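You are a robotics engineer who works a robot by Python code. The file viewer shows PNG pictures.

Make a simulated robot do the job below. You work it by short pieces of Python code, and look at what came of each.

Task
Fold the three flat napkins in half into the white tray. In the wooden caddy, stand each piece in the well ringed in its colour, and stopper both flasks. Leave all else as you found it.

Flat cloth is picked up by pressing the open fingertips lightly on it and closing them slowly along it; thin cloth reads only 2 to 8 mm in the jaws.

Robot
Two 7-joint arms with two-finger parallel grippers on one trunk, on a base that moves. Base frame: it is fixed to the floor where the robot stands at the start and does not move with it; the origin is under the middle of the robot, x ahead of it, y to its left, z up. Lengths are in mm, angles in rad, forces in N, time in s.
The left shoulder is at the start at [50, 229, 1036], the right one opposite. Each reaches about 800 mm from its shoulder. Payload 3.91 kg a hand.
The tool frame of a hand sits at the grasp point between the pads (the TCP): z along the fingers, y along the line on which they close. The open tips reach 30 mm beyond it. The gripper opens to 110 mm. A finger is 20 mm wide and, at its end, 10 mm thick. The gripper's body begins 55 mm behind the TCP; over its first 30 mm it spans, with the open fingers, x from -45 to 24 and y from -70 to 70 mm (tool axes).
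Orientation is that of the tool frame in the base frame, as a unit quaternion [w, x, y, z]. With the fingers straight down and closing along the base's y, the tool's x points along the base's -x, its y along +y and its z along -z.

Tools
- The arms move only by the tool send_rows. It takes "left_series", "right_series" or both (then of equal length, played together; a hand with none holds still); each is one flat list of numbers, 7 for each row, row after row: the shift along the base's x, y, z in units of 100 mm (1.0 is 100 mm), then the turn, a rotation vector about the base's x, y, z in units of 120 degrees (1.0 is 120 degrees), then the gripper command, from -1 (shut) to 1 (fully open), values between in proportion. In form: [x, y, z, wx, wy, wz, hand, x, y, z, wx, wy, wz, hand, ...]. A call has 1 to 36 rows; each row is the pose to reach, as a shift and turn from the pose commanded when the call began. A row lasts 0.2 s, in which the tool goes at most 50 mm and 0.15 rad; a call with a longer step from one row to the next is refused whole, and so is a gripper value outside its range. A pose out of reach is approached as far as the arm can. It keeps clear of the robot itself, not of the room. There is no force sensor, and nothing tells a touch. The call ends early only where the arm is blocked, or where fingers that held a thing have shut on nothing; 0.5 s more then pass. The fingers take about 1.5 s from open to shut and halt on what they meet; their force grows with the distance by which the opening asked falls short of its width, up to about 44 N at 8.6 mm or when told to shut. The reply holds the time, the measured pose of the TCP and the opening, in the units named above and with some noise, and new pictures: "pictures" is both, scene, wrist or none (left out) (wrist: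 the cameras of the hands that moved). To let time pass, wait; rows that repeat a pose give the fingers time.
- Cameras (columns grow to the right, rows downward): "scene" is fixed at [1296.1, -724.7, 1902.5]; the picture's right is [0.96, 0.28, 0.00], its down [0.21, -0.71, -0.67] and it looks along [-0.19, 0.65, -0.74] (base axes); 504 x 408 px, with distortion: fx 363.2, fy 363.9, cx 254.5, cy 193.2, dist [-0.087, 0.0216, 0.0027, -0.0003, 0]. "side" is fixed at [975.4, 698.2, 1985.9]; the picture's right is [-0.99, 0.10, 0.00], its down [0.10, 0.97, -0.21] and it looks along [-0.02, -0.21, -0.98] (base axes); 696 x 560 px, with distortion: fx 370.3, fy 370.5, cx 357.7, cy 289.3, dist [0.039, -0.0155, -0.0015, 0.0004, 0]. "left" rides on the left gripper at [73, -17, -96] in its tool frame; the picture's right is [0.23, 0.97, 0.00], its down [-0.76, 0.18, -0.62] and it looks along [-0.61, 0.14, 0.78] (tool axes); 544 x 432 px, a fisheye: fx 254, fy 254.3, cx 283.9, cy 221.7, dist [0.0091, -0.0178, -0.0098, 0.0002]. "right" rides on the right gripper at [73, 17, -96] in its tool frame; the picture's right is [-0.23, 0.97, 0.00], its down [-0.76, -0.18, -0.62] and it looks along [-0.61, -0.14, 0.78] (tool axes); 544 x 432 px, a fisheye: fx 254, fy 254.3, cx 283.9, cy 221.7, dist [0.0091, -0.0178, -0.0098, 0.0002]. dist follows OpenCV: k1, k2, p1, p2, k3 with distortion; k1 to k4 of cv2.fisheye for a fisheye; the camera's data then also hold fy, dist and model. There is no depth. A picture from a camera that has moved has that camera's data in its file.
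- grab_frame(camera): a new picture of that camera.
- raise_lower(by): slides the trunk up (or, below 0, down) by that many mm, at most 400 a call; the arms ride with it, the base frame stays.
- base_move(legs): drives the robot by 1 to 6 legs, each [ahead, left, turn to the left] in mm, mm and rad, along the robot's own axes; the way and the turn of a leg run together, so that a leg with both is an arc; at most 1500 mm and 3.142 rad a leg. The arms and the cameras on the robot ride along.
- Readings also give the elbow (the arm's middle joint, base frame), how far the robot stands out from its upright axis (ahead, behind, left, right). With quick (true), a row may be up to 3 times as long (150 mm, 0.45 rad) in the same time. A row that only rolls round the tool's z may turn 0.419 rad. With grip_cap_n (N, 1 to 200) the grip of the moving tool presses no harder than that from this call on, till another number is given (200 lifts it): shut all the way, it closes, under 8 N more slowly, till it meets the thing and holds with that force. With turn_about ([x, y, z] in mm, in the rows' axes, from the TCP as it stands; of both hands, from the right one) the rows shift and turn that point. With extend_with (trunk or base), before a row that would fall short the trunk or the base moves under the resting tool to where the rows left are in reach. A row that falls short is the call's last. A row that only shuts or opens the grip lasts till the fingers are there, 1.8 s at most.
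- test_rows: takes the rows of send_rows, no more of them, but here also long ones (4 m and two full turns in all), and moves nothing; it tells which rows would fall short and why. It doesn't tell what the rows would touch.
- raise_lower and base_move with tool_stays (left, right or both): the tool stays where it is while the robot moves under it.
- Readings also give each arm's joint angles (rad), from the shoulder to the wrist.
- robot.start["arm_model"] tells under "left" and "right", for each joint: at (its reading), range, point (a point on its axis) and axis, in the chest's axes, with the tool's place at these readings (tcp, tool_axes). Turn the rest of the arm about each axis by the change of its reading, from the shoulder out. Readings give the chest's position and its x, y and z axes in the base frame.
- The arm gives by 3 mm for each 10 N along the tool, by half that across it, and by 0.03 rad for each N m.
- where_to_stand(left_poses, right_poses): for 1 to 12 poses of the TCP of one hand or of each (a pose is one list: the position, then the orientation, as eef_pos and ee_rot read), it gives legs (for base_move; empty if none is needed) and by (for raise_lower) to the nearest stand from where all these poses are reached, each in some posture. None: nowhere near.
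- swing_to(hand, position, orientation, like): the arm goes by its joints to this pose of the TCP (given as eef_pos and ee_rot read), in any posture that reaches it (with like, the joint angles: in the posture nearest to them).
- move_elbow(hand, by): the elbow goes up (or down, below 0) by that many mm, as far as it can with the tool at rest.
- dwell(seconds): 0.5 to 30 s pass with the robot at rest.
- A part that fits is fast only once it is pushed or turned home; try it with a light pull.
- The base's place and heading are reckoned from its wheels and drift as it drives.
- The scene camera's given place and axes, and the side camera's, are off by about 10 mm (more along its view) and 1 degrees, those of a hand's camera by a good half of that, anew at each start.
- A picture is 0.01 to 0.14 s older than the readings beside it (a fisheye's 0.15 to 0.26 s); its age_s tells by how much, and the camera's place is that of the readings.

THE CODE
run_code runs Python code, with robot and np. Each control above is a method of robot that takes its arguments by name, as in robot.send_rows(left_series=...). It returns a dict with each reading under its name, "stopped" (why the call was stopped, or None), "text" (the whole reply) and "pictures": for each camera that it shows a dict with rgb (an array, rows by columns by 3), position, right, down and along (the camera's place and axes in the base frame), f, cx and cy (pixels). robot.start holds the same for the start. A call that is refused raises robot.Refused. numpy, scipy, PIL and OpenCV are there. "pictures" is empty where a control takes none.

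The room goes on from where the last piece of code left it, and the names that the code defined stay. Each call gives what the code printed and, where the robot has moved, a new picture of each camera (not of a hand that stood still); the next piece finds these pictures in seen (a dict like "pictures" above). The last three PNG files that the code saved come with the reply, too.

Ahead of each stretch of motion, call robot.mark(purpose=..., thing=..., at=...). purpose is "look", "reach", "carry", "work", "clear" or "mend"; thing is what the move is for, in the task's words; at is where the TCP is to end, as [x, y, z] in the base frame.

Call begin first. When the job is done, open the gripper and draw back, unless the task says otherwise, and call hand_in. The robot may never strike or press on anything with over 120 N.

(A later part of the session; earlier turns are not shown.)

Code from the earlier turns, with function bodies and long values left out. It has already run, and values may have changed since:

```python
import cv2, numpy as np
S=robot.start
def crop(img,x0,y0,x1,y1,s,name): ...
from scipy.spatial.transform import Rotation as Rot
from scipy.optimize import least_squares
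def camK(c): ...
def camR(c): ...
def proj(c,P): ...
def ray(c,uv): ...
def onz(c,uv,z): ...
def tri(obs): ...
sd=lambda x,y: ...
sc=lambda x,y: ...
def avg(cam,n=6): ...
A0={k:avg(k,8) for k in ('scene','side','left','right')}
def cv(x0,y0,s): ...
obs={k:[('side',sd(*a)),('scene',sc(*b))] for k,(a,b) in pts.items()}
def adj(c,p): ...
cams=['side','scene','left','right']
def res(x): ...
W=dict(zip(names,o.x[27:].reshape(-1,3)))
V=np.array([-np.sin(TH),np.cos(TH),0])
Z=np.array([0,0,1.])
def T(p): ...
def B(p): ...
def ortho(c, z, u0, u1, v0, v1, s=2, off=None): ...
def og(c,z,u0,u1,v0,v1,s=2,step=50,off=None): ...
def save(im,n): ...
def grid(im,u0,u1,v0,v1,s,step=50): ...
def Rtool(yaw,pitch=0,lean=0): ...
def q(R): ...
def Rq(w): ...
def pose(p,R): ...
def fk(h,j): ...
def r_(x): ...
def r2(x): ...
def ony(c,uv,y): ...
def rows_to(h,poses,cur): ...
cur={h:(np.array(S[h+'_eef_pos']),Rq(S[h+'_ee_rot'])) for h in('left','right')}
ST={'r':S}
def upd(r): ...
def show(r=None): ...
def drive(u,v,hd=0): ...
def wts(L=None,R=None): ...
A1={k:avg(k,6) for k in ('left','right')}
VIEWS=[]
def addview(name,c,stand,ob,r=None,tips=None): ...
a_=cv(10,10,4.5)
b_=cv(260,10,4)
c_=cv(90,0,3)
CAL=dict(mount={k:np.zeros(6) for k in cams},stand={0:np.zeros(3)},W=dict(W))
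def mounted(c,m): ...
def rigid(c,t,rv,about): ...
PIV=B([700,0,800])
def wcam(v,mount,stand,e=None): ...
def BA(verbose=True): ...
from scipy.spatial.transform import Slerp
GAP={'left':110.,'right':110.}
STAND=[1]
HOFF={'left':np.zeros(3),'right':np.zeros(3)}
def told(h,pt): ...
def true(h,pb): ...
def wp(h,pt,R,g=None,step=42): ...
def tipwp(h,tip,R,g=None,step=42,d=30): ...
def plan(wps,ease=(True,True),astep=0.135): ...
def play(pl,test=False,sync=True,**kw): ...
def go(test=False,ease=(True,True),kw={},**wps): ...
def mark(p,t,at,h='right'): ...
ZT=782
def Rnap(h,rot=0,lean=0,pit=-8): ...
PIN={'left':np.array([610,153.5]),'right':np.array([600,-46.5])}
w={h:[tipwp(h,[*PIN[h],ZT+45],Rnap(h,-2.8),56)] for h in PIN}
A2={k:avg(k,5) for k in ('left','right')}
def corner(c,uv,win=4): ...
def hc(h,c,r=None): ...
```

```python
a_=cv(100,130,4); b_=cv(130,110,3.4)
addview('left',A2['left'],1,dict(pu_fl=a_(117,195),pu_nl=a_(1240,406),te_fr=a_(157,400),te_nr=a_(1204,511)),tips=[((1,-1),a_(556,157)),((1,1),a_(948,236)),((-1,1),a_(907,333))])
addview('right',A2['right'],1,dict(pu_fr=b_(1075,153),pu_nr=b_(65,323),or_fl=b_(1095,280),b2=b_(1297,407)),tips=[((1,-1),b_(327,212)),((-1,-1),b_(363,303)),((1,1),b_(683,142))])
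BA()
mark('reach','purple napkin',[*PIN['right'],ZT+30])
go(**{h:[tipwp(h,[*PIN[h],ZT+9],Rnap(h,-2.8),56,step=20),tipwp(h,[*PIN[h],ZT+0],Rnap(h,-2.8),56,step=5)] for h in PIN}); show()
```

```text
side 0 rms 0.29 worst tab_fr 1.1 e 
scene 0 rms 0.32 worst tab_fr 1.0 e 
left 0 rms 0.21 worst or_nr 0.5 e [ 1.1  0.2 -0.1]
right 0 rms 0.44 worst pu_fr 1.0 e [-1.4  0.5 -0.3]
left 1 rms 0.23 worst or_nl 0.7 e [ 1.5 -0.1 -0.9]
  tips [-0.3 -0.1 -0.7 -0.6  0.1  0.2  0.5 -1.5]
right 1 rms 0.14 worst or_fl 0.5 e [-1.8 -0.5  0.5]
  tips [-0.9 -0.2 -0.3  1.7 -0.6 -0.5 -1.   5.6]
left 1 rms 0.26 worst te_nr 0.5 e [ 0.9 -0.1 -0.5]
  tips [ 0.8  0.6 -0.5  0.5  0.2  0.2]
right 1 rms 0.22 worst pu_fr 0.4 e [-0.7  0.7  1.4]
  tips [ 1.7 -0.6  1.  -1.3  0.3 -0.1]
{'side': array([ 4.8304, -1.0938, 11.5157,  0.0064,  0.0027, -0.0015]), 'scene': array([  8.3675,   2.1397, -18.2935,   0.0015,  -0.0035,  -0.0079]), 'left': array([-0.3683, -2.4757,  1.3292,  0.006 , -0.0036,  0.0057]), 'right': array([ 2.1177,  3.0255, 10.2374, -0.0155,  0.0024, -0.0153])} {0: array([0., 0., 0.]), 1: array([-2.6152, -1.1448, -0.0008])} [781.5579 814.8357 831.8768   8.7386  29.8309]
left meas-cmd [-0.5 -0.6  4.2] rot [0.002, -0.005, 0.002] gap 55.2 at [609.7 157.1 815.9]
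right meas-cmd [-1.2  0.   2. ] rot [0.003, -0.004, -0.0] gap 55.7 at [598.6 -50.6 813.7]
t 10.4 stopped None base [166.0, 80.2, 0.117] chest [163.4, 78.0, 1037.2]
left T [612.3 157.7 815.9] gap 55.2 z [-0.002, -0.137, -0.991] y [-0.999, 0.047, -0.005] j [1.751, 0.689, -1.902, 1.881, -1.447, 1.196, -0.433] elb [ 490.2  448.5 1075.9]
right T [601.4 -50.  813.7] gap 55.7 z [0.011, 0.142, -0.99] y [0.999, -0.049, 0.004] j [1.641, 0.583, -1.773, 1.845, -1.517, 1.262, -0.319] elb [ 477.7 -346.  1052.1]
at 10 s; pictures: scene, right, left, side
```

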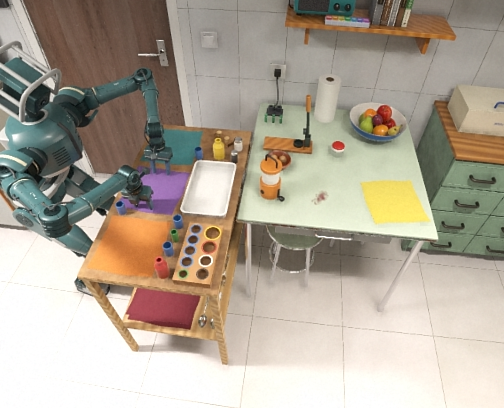

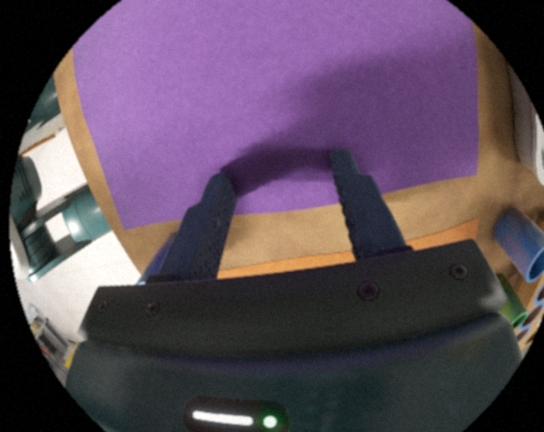

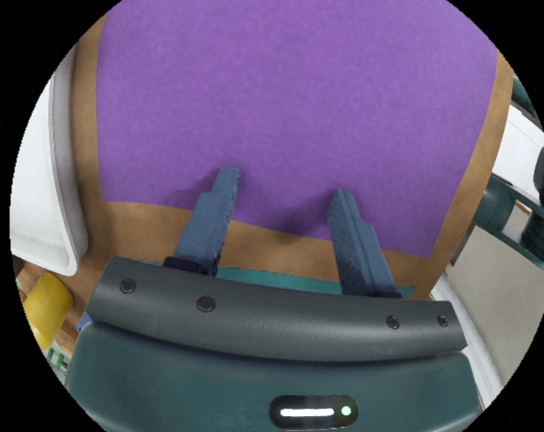

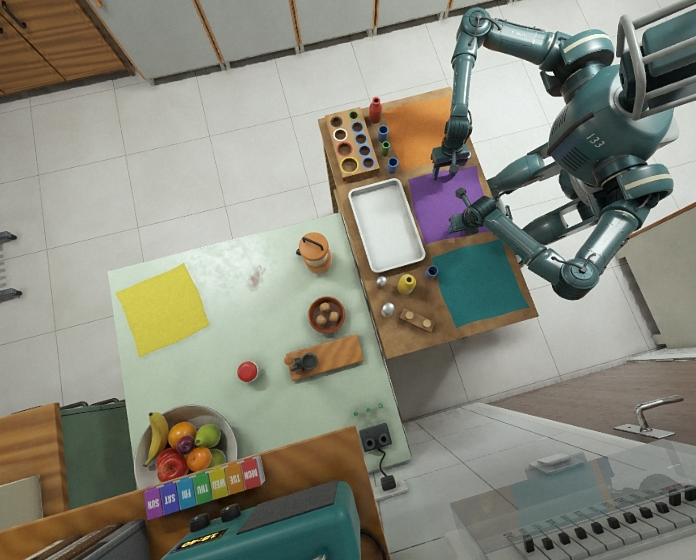

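```python
mark('work','purple napkin',[*PIN['right'],ZT+30])
dz={'left':1.8,'right':0}
pl={h:[(cur[h][0]+[0,0,dz[h]],cur[h][1],g) for g in (49,42,35,28,21,14,7,0,0)] for h in PIN}
play(pl); show()
```

```text
left meas-cmd [ 0.3 -0.5  2.1] rot [-0.001, -0.005, 0.001] gap 1.9 at [610.5 157.1 815.6]
right meas-cmd [-0.6  0.3  2. ] rot [0.003, -0.004, -0.0] gap 1.9 at [599.2 -50.3 813.7]
t 13.9 stopped None base [166.0, 80.2, 0.117] chest [163.8, 78.1, 1036.7]
left T [613.1 157.8 815.6] gap 1.9 z [-0.002, -0.14, -0.99] y [-0.999, 0.048, -0.005] j [1.763, 0.688, -1.918, 1.881, -1.436, 1.183, -0.438] elb [ 490.2  448.6 1078. ]
right T [602.  -49.7 813.7] gap 1.9 z [0.011, 0.142, -0.99] y [0.999, -0.049, 0.004] j [1.642, 0.583, -1.77, 1.843, -1.515, 1.264, -0.321] elb [ 477.7 -346.  1052.1]
at 14 s; pictures: scene, right, left, side
```

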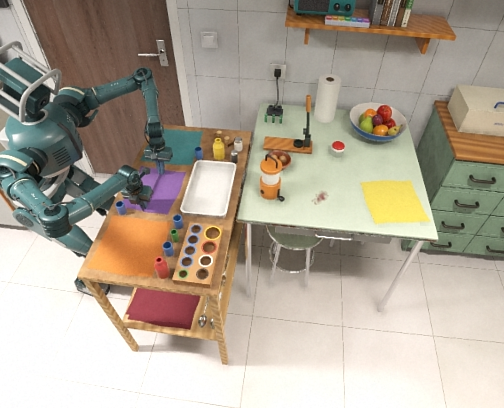

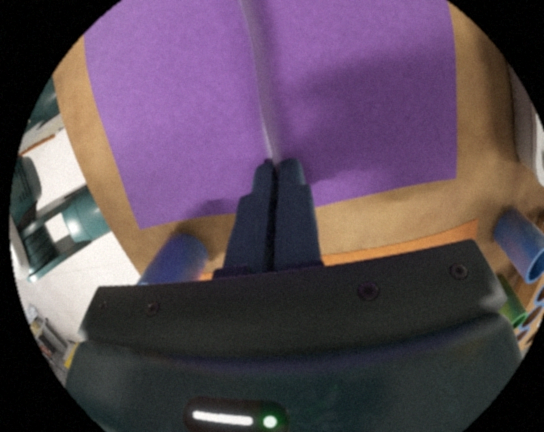

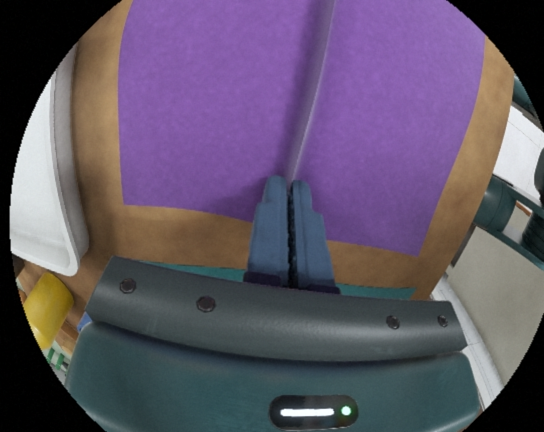

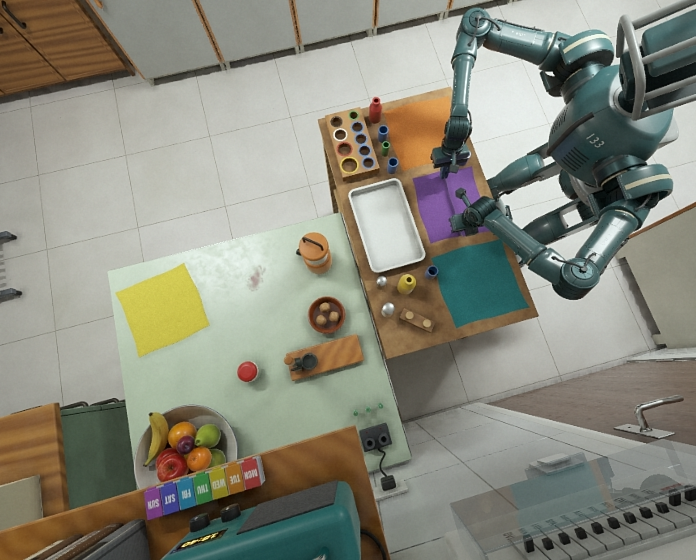

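```python
A3={k:avg(k,4) for k in ('left','right')}
for h,l in (('left',[(123,205),(418,255)]),('right',[(457,177),(141,228)])):
    c=hc(h,A3[h])
    for uv in l: print(h,T(onz(c,corner(A3[h],uv),ZT))[0])
save(np.hstack([og(hc('left',A3['left']),ZT,460,760,30,230,2.5,25),og(hc('right',A3['right']),ZT,460,760,-110,90,2.5,25)]),'a.png')
```

```text
left [717.  178.3 782. ]
left [499.5 189.2 782. ]
right [704.9 -70.2 782. ]
right [493.1 -57.6 782. ]
at 14 s; pictures: a.png
```

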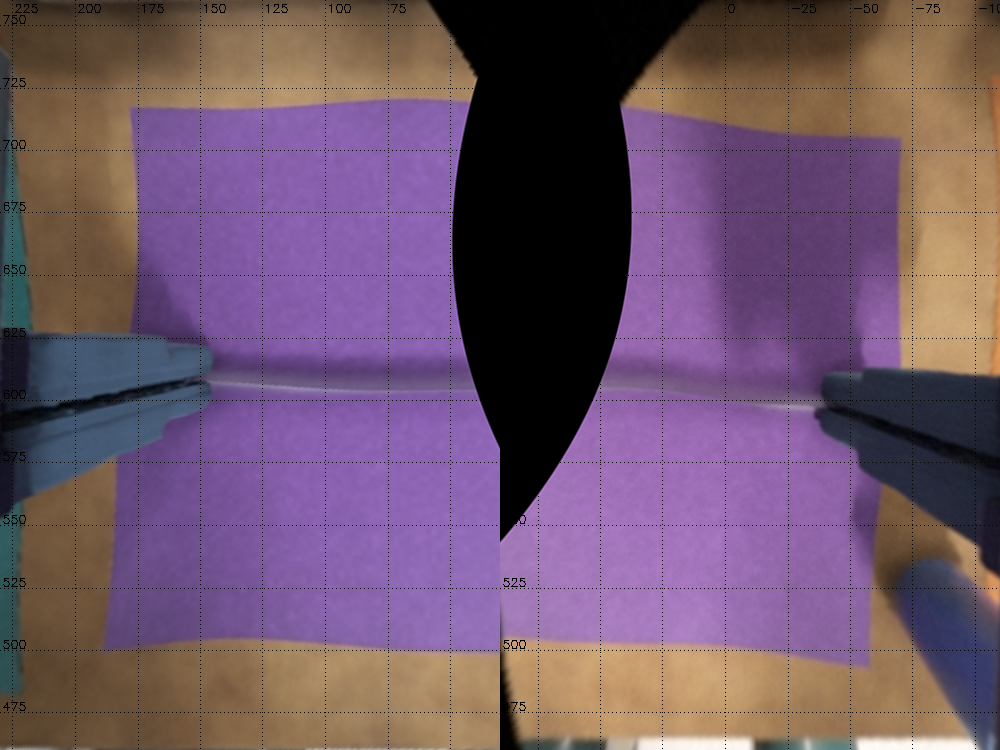

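```python
mark('work','purple napkin',[*PIN['right'],ZT+190])
go(**{h:[tipwp(h,[*PIN[h],ZT+160],Rnap(h,-2.8),0,step=24)] for h in PIN}); show()
A4={k:avg(k,3) for k in ('scene','side')}
crop(A4['scene']['rgb'],90,90,250,250,6,'a.png'); crop(A4['side']['rgb'],340,120,540,290,5,'b.png')
```

```text
left meas-cmd [-0.1  0.1  0.6] rot [-0.001, -0.002, -0.001] gap 1.9 at [610.1 157.7 972.3]
right meas-cmd [-1.2  0.7  0.3] rot [-0.001, -0.002, -0.001] gap 1.9 at [598.6 -49.9 972. ]
t 16.0 stopped None base [166.0, 80.2, 0.117] chest [164.2, 78.3, 1036.9]
left T [612.7 158.3 972.3] gap 1.9 z [-0.005, -0.14, -0.99] y [-0.999, 0.05, -0.002] j [2.019, 0.688, -1.744, 1.806, -1.147, 1.48, -0.485] elb [ 471.2  448.7 1143. ]
right T [601.4 -49.3 972. ] gap 1.9 z [0.009, 0.138, -0.99] y [0.999, -0.05, 0.002] j [1.913, 0.572, -1.606, 1.77, -1.211, 1.529, -0.354] elb [ 464.9 -343.1 1127.2]
at 16 s; pictures: scene, right, left, side, a.png, b.png
```

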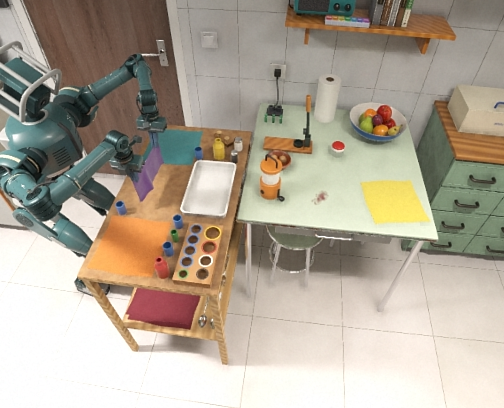

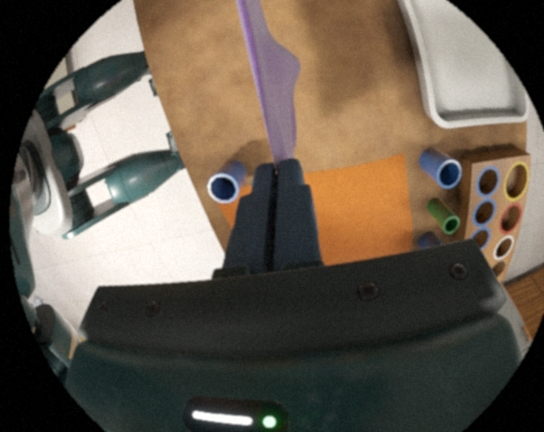

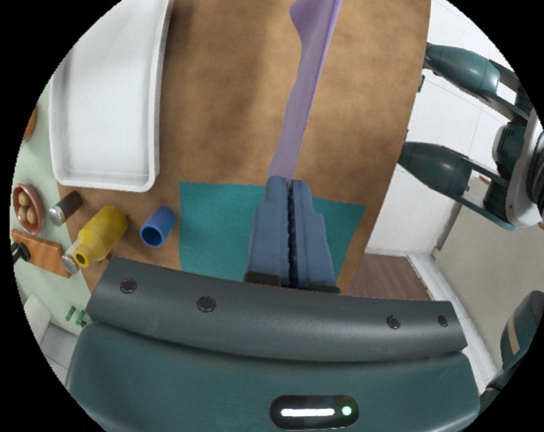

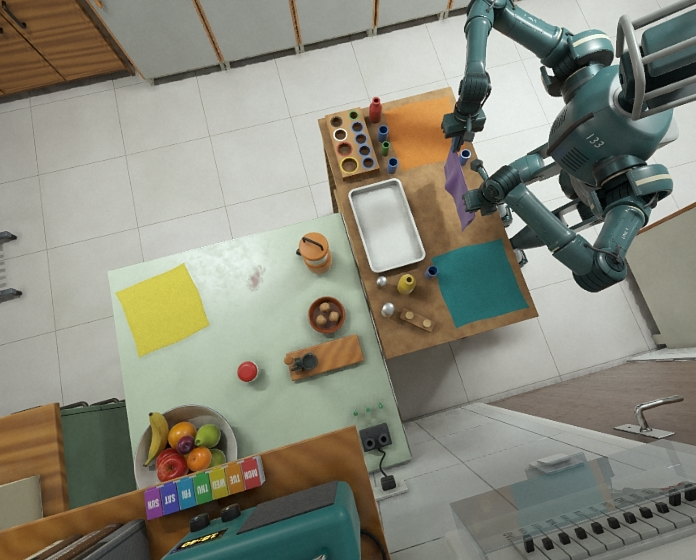

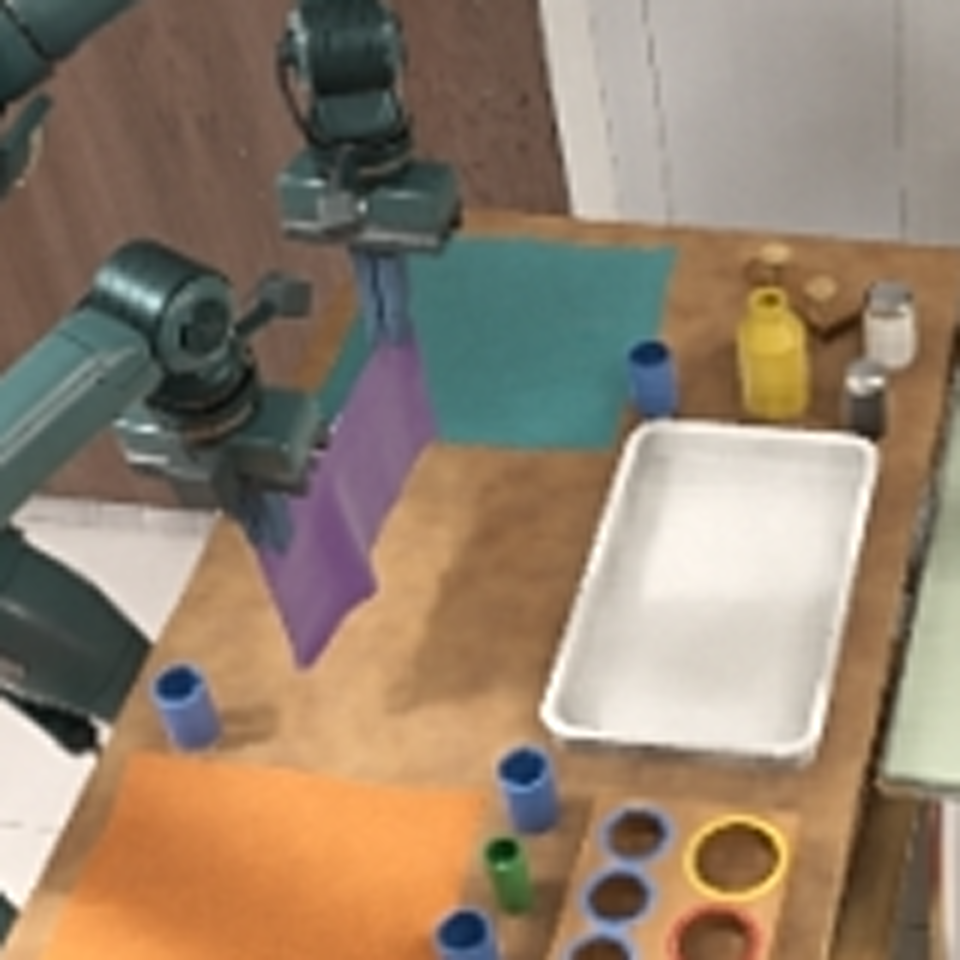

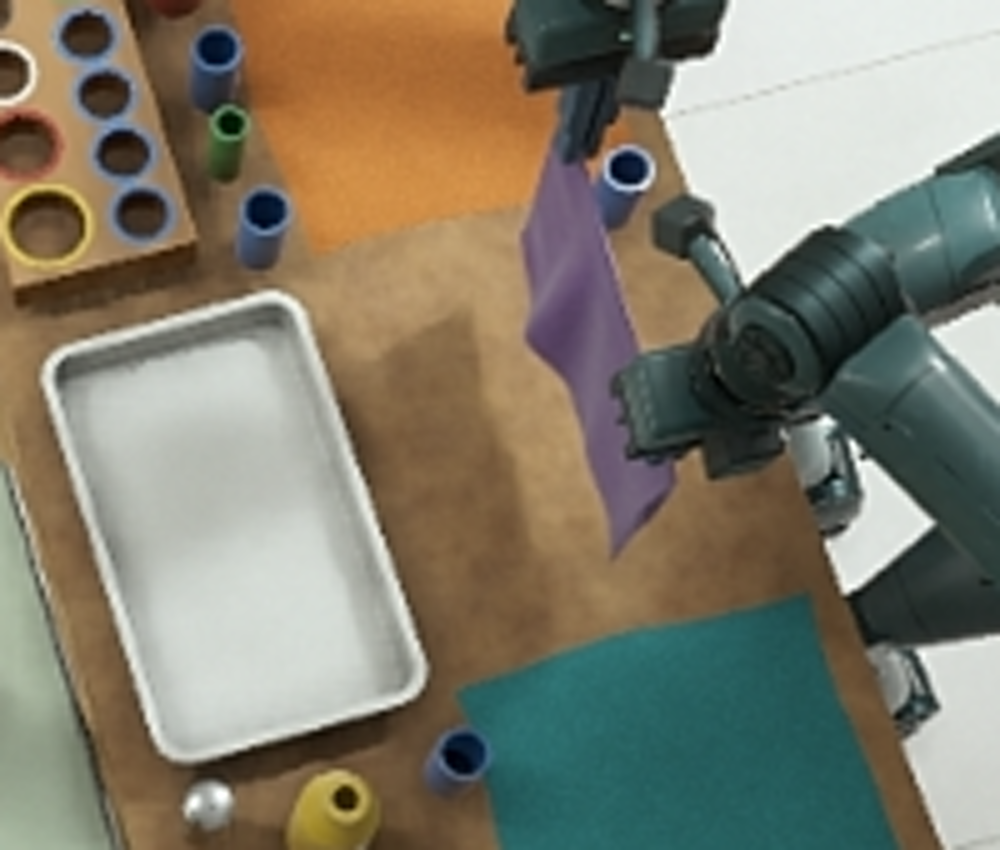

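```python
A4.update({k:avg(k,4) for k in ('left','right')})
def fc(k,c): return mounted(c,CAL['mount'][k])
z=811
save(np.vstack([np.hstack([og(hc('left',A4['left']),z,730,960,60,260,2.5,25),og(hc('right',A4['right']),z,730,960,-100,100,2.5,25)]),og(fc('side',A4['side']),z,730,960,-120,280,2.5,25)]),'a.png')
```

```text
at 17 s; pictures: a.png
```

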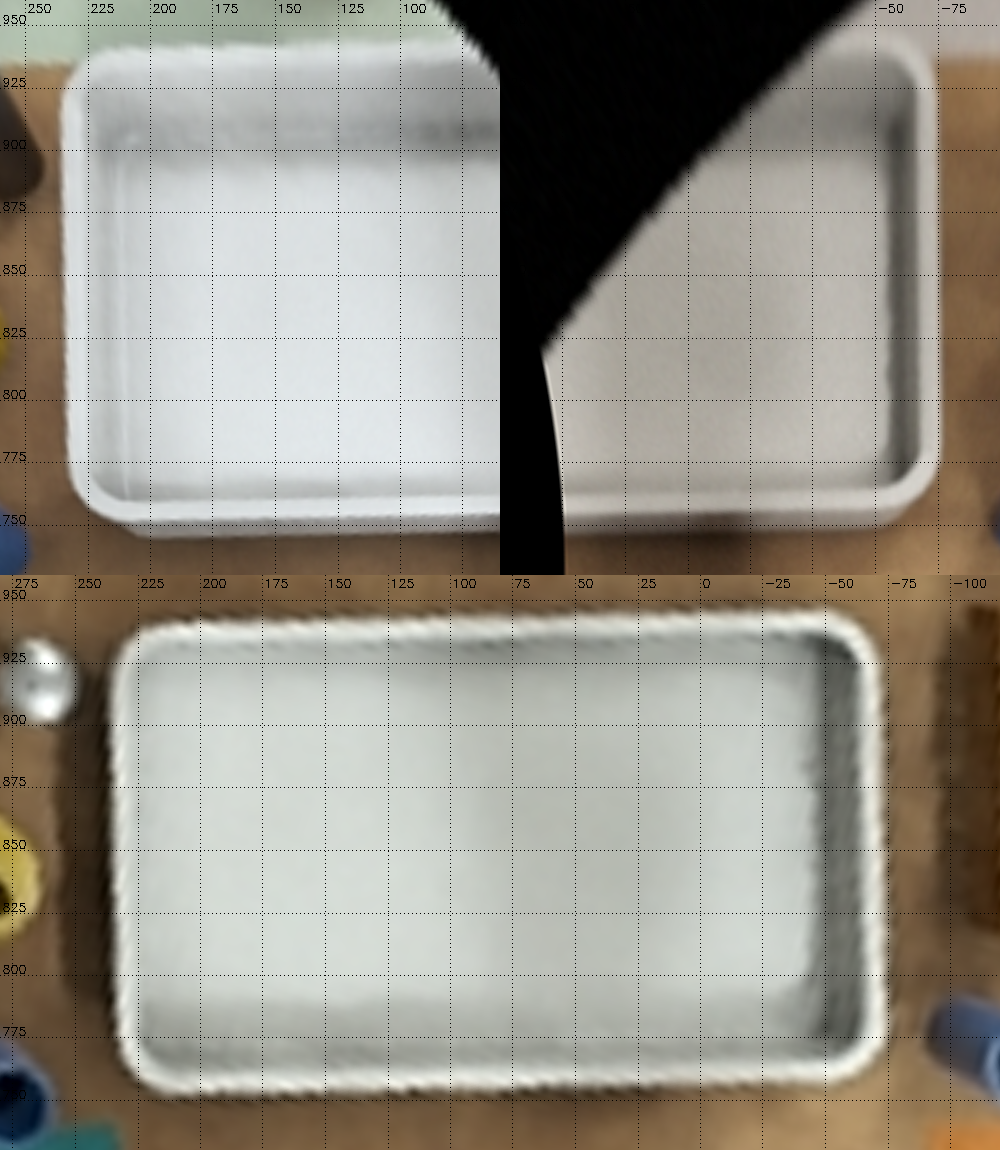

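```python
TV=76.5; TROT=0.8; SEP=200.5
def both(u,v,z,rot,lean,g=None,step=42,sep=None):
    sep=sep or SEP; a=np.radians(rot); d=np.array([-np.sin(a),np.cos(a),0])*sep/2
    return {'left':tipwp('left',np.array([u,v,z])+d,Rnap('left',rot,lean),g,step),'right':tipwp('right',np.array([u,v,z])-d,Rnap('right',rot,lean),g,step)}
def seq(*l): return {h:[x[h] for x in l] for h in('left','right')}
w=seq(both(800,TV,ZT+160,TROT,24,step=34),both(885,TV,ZT+150,TROT,34,step=26),both(902,TV,ZT+122,TROT,35,step=14))
w2=seq(both(800,TV,ZT+160,TROT,24),both(885,TV,ZT+150,TROT,34),both(902,TV,ZT+122,TROT,35),both(800,TV,ZT+15,TROT,26))
if go(test=True,**w2):
    mark('carry','purple napkin',[885,TV-100,ZT+147]); go(**w); show()
    A4={k:avg(k,3) for k in ('scene','side')}
    crop(A4['scene']['rgb'],120,90,280,250,6,'a.png'); crop(A4['side']['rgb'],320,120,520,290,5,'b.png')
```

```text
12 rows: every row is in reach
left meas-cmd [ 0.  -1.  -0.4] rot [0.002, -0.0, -0.002] gap 1.9 at [883.6 179.7 927.9]
right meas-cmd [-0.7  0.7 -0.3] rot [-0.003, 0.005, -0.0] gap 1.9 at [885.7 -27.5 928. ]
t 19.7 stopped None base [166.0, 80.2, 0.117] chest [164.4, 78.2, 1036.1]
left T [886.2 180.6 927.9] gap 1.9 z [0.57, -0.131, -0.811] y [-0.819, -0.009, -0.574] j [1.765, 0.408, -1.798, 1.035, -1.632, 0.972, -0.866] elb [ 525.7  369.7 1088. ]
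right T [888.5 -26.6 928. ] gap 1.9 z [0.562, 0.144, -0.814] y [0.822, 0.013, 0.57] j [1.691, 0.105, -1.672, 0.75, -1.658, 1.021, -0.967] elb [ 523.2 -206.8 1072. ]
at 20 s; pictures: scene, right, left, side, a.png, b.png
```

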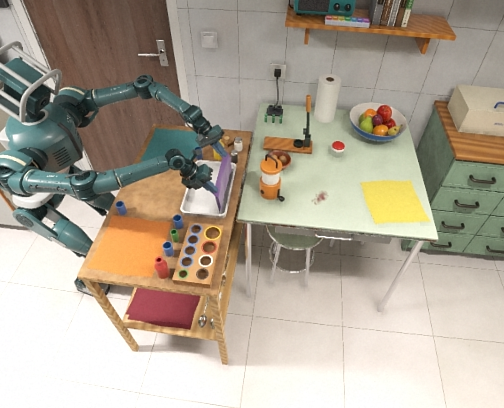

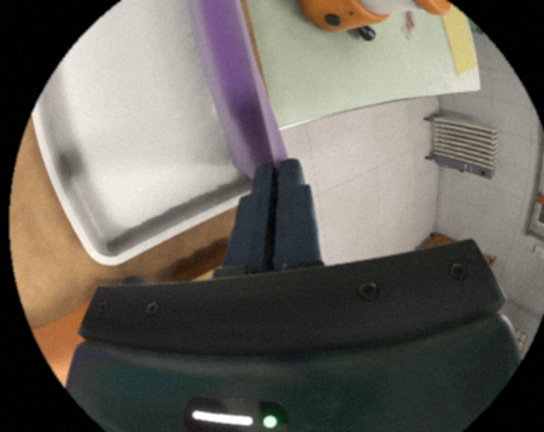

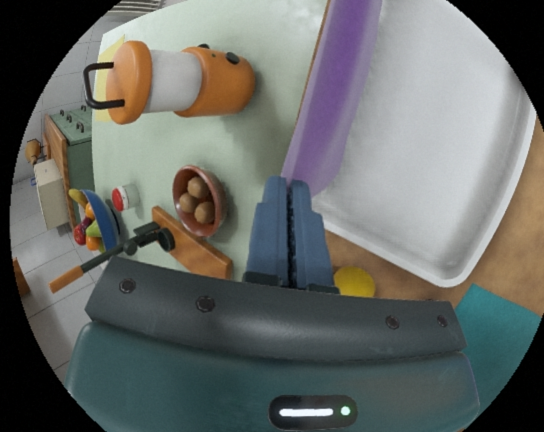

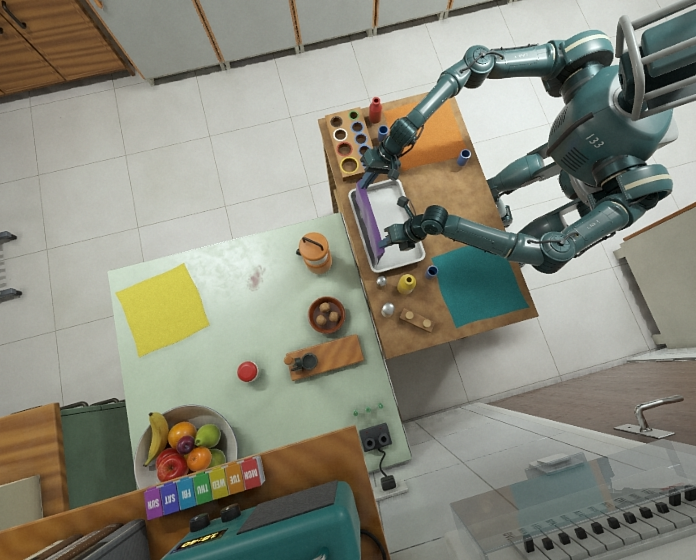

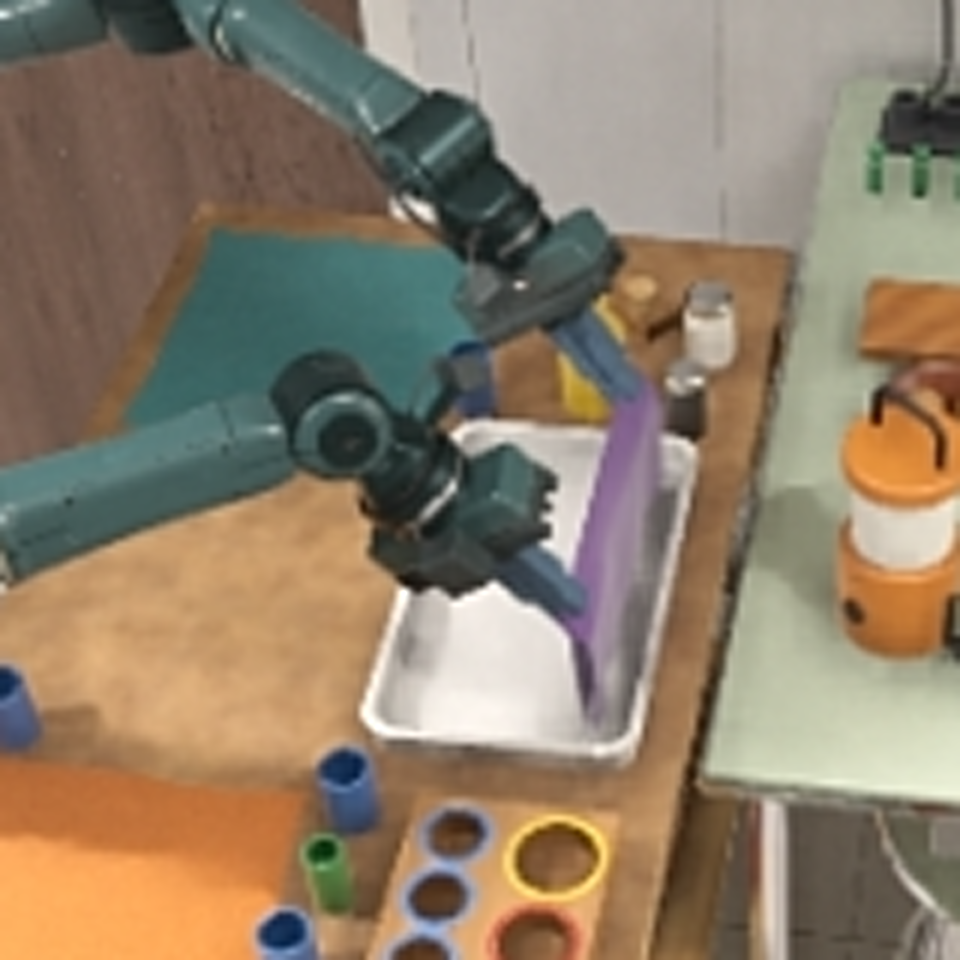

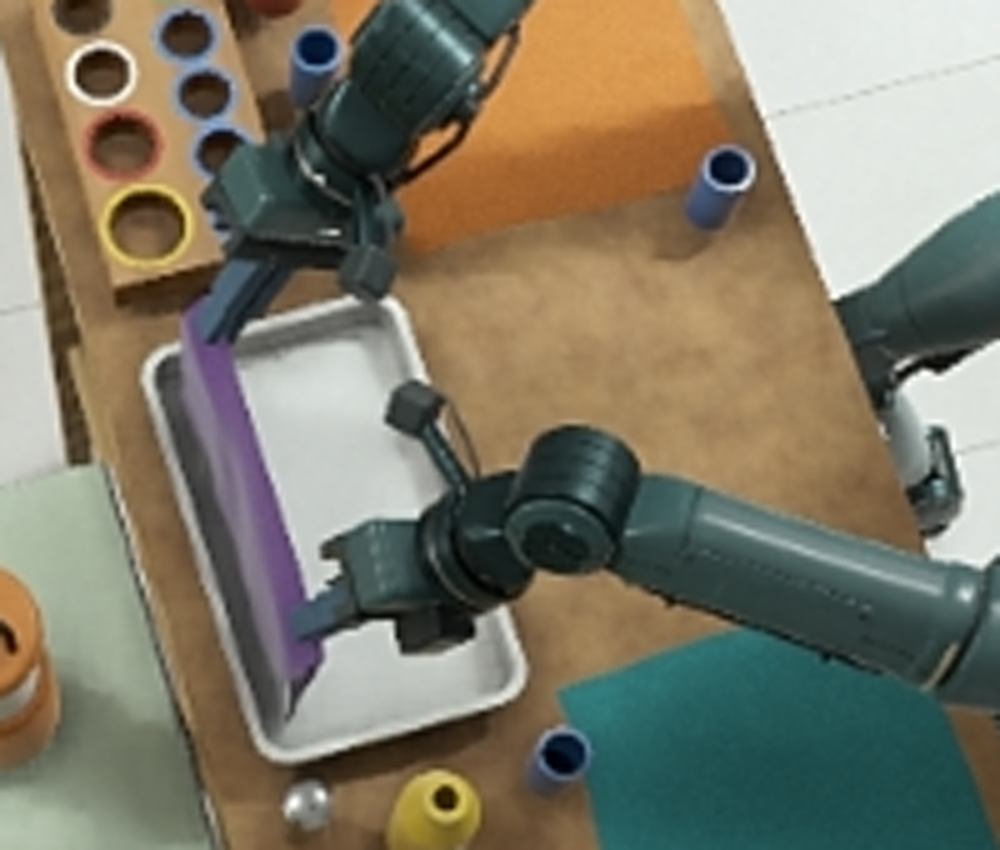

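```python
A4.update({k:avg(k,3) for k in ('left','right')})
a_=cv(120,90,6); b_=cv(320,120,5)
p,e=tri([(fc('scene',A4['scene']),a_(597,722)),(hc('right',A4['right']),(234,166))]); print(T(p),e)
p,e=tri([(fc('side',A4['side']),b_(288,720)),(hc('left',A4['left']),(329,183))]); print(T(p),e)
crop(A4['left']['rgb'],240,0,420,240,4,'a.png'); crop(A4['right']['rgb'],150,0,330,240,4,'b.png')
```

```text
[912.  -38.2 800.7] [0.7, 0.7]
[912.9 200.2 789.6] [1.5, 1.5]
at 21 s; pictures: a.png, b.png
```

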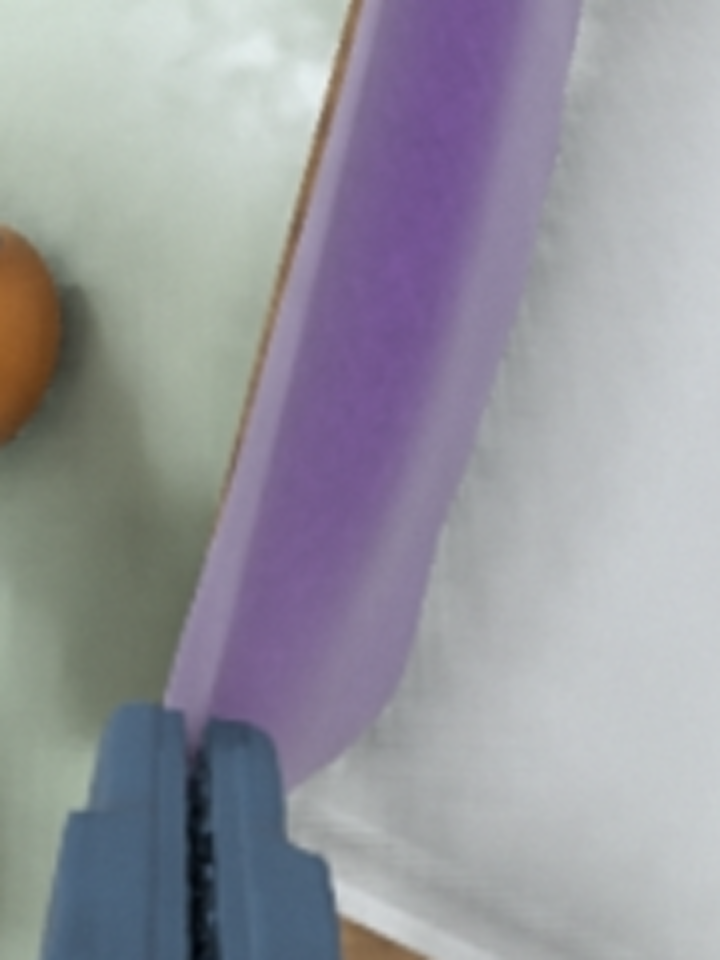

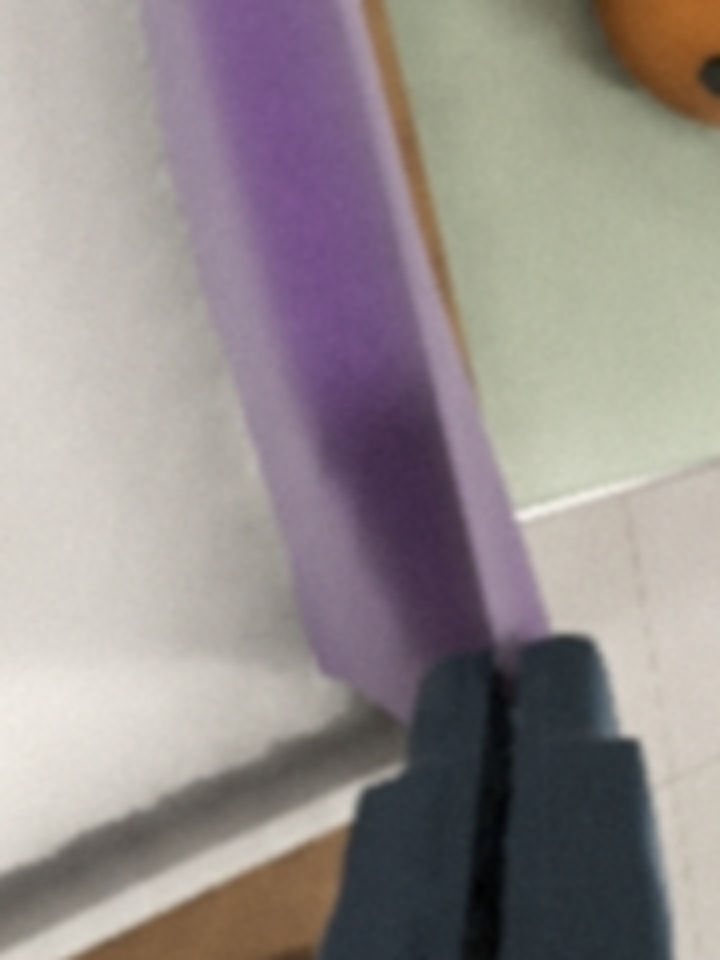

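```python
w=seq(both(898,TV,893,TROT,35,step=10),both(885,TV,884,TROT,35,step=12),both(815,TV,812,TROT,29,step=17),both(802,TV,797,TROT,27,step=10))
mark('work','purple napkin',[790,TV-100,824]); go(**w); show()
A4={k:avg(k,3) for k in ('scene','side')}
crop(A4['scene']['rgb'],120,110,280,250,6,'a.png'); crop(A4['side']['rgb'],320,130,500,290,5,'b.png')
```

```text
left meas-cmd [ 0.2 -0.7 -0.1] rot [-0.001, 0.002, -0.001] gap 1.9 at [787.3 180.  823.4]
right meas-cmd [ 0.1  0.4 -0.8] rot [-0.001, 0.0, 0.006] gap 1.9 at [790.  -27.7 822.7]
t 24.1 stopped None base [166.0, 80.2, 0.117] chest [164.5, 78.3, 1036.9]
left T [789.9 180.8 823.4] gap 1.9 z [0.449, -0.134, -0.883] y [-0.892, -0.012, -0.452] j [1.717, 0.583, -1.939, 1.482, -1.763, 0.915, -0.538] elb [ 507.9  420.4 1069.3]
right T [792.8 -26.9 822.7] gap 1.9 z [0.446, 0.147, -0.883] y [0.891, 0.019, 0.454] j [1.623, 0.328, -1.81, 1.295, -1.78, 0.977, -0.59] elb [ 510.9 -274.5 1048. ]
at 24 s; pictures: scene, right, left, side, a.png, b.png
```

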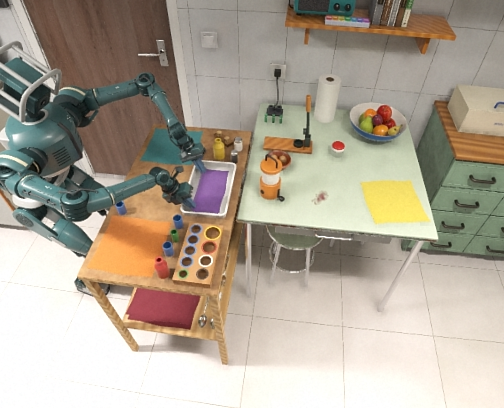

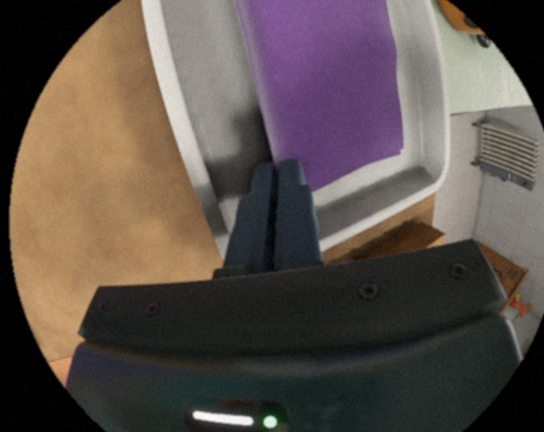

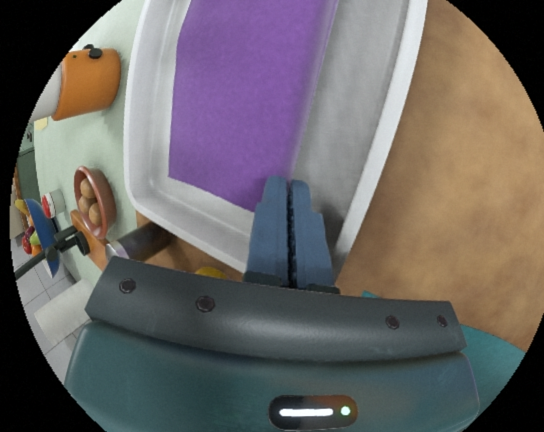

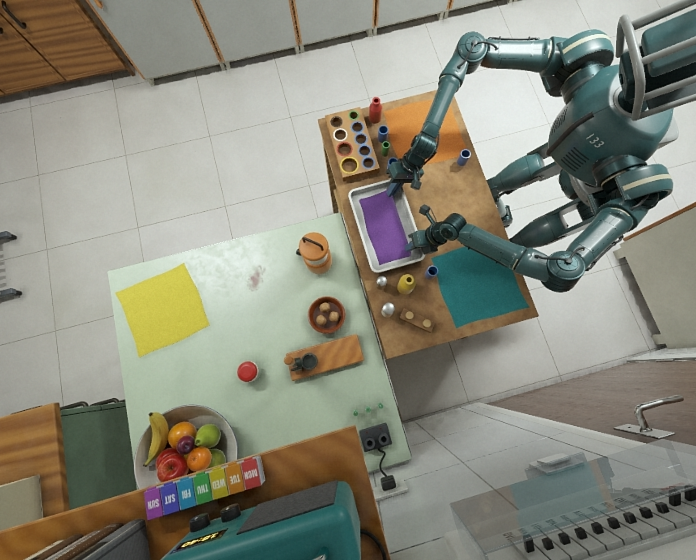

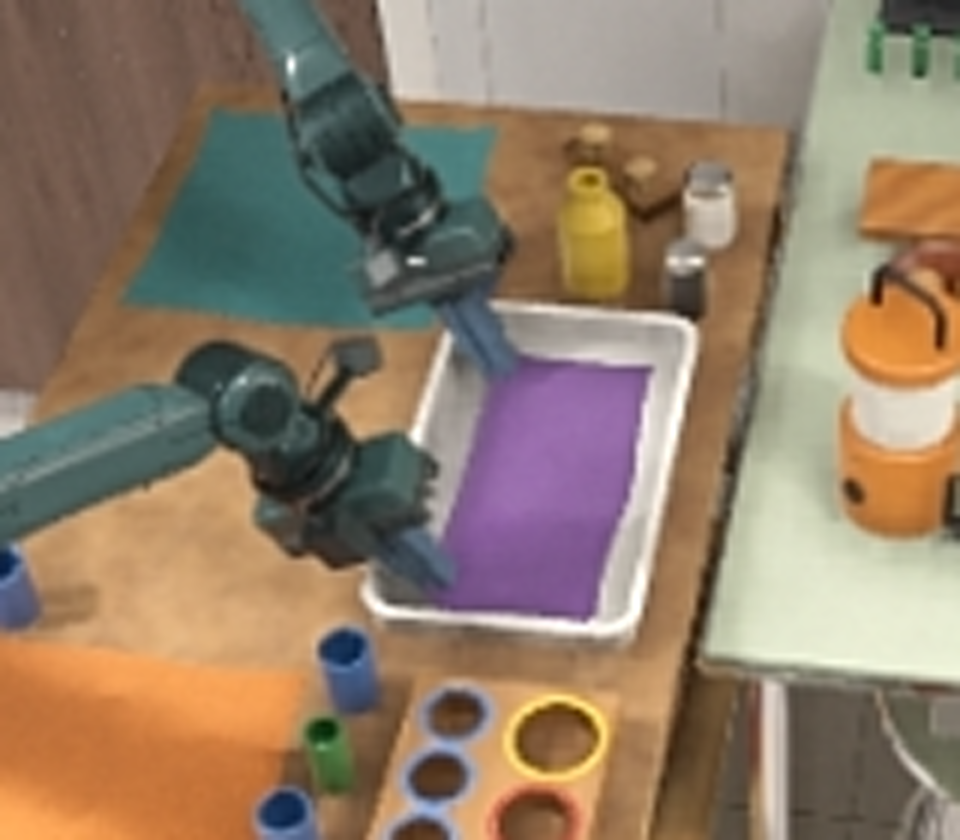

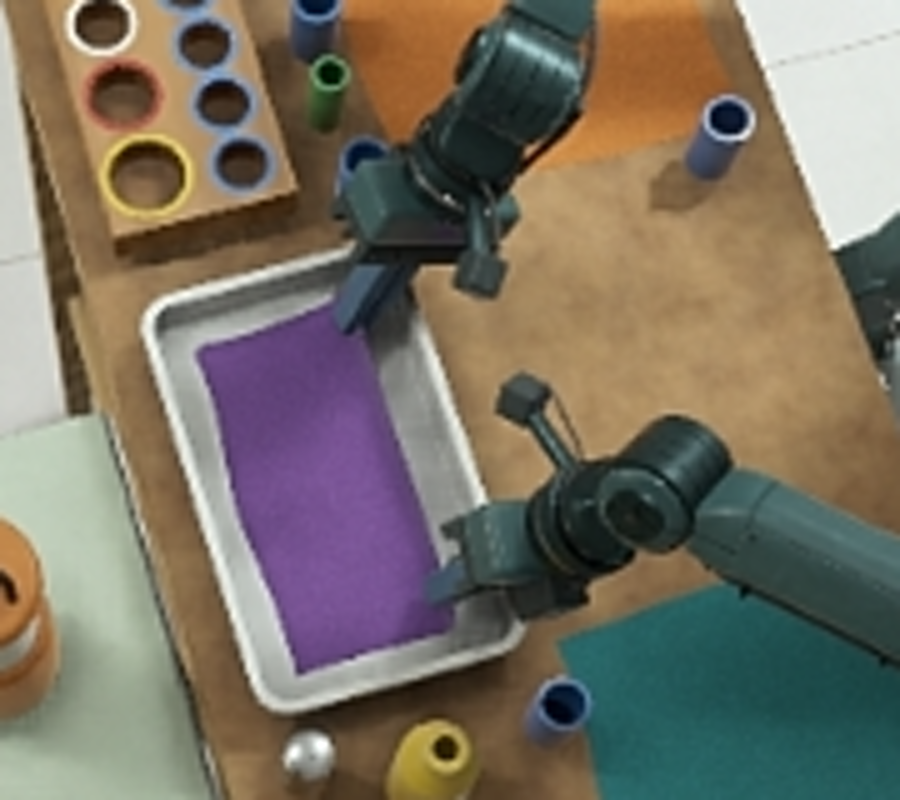

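```python
def hold(g,hs=('left','right'),n=1,**kw): return play({h:[(cur[h][0],cur[h][1],g)]*n for h in hs},**kw)
mark('clear','purple napkin',[762,TV-100,880])
pl0={h:[(cur[h][0],cur[h][1],18)] for h in cur}; GAP.update(left=18,right=18)
pl=plan(seq(both(790,TV,820,TROT,27,18,step=12),both(772,TV,856,TROT,25,24,step=24)))
play({h:pl0[h]+pl[h] for h in pl}); show()
A4={k:avg(k,3) for k in ('scene','side')}
crop(A4['scene']['rgb'],120,110,280,250,6,'a.png'); crop(A4['side']['rgb'],320,130,500,290,5,'b.png')
```

```text
left meas-cmd [0.3 0.4 0.2] rot [0.004, -0.002, -0.002] gap 22.8 at [758.3 181.1 883.1]
right meas-cmd [-0.4 -0.1  0.3] rot [-0.004, -0.002, 0.001] gap 25.0 at [760.5 -28.1 883.2]
t 26.1 stopped None base [166.0, 80.2, 0.117] chest [164.5, 78.2, 1036.9]
left T [760.9 181.8 883.1] gap 22.8 z [0.422, -0.13, -0.897] y [-0.905, -0.01, -0.425] j [1.834, 0.646, -1.89, 1.609, -1.679, 1.058, -0.529] elb [ 493.3  436.9 1098.1]
right T [763.3 -27.4 883.2] gap 25.0 z [0.418, 0.142, -0.897] y [0.905, 0.016, 0.424] j [1.735, 0.389, -1.759, 1.438, -1.709, 1.115, -0.546] elb [ 501.9 -292.3 1081. ]
at 26 s; pictures: scene, right, left, side, a.png, b.png
```

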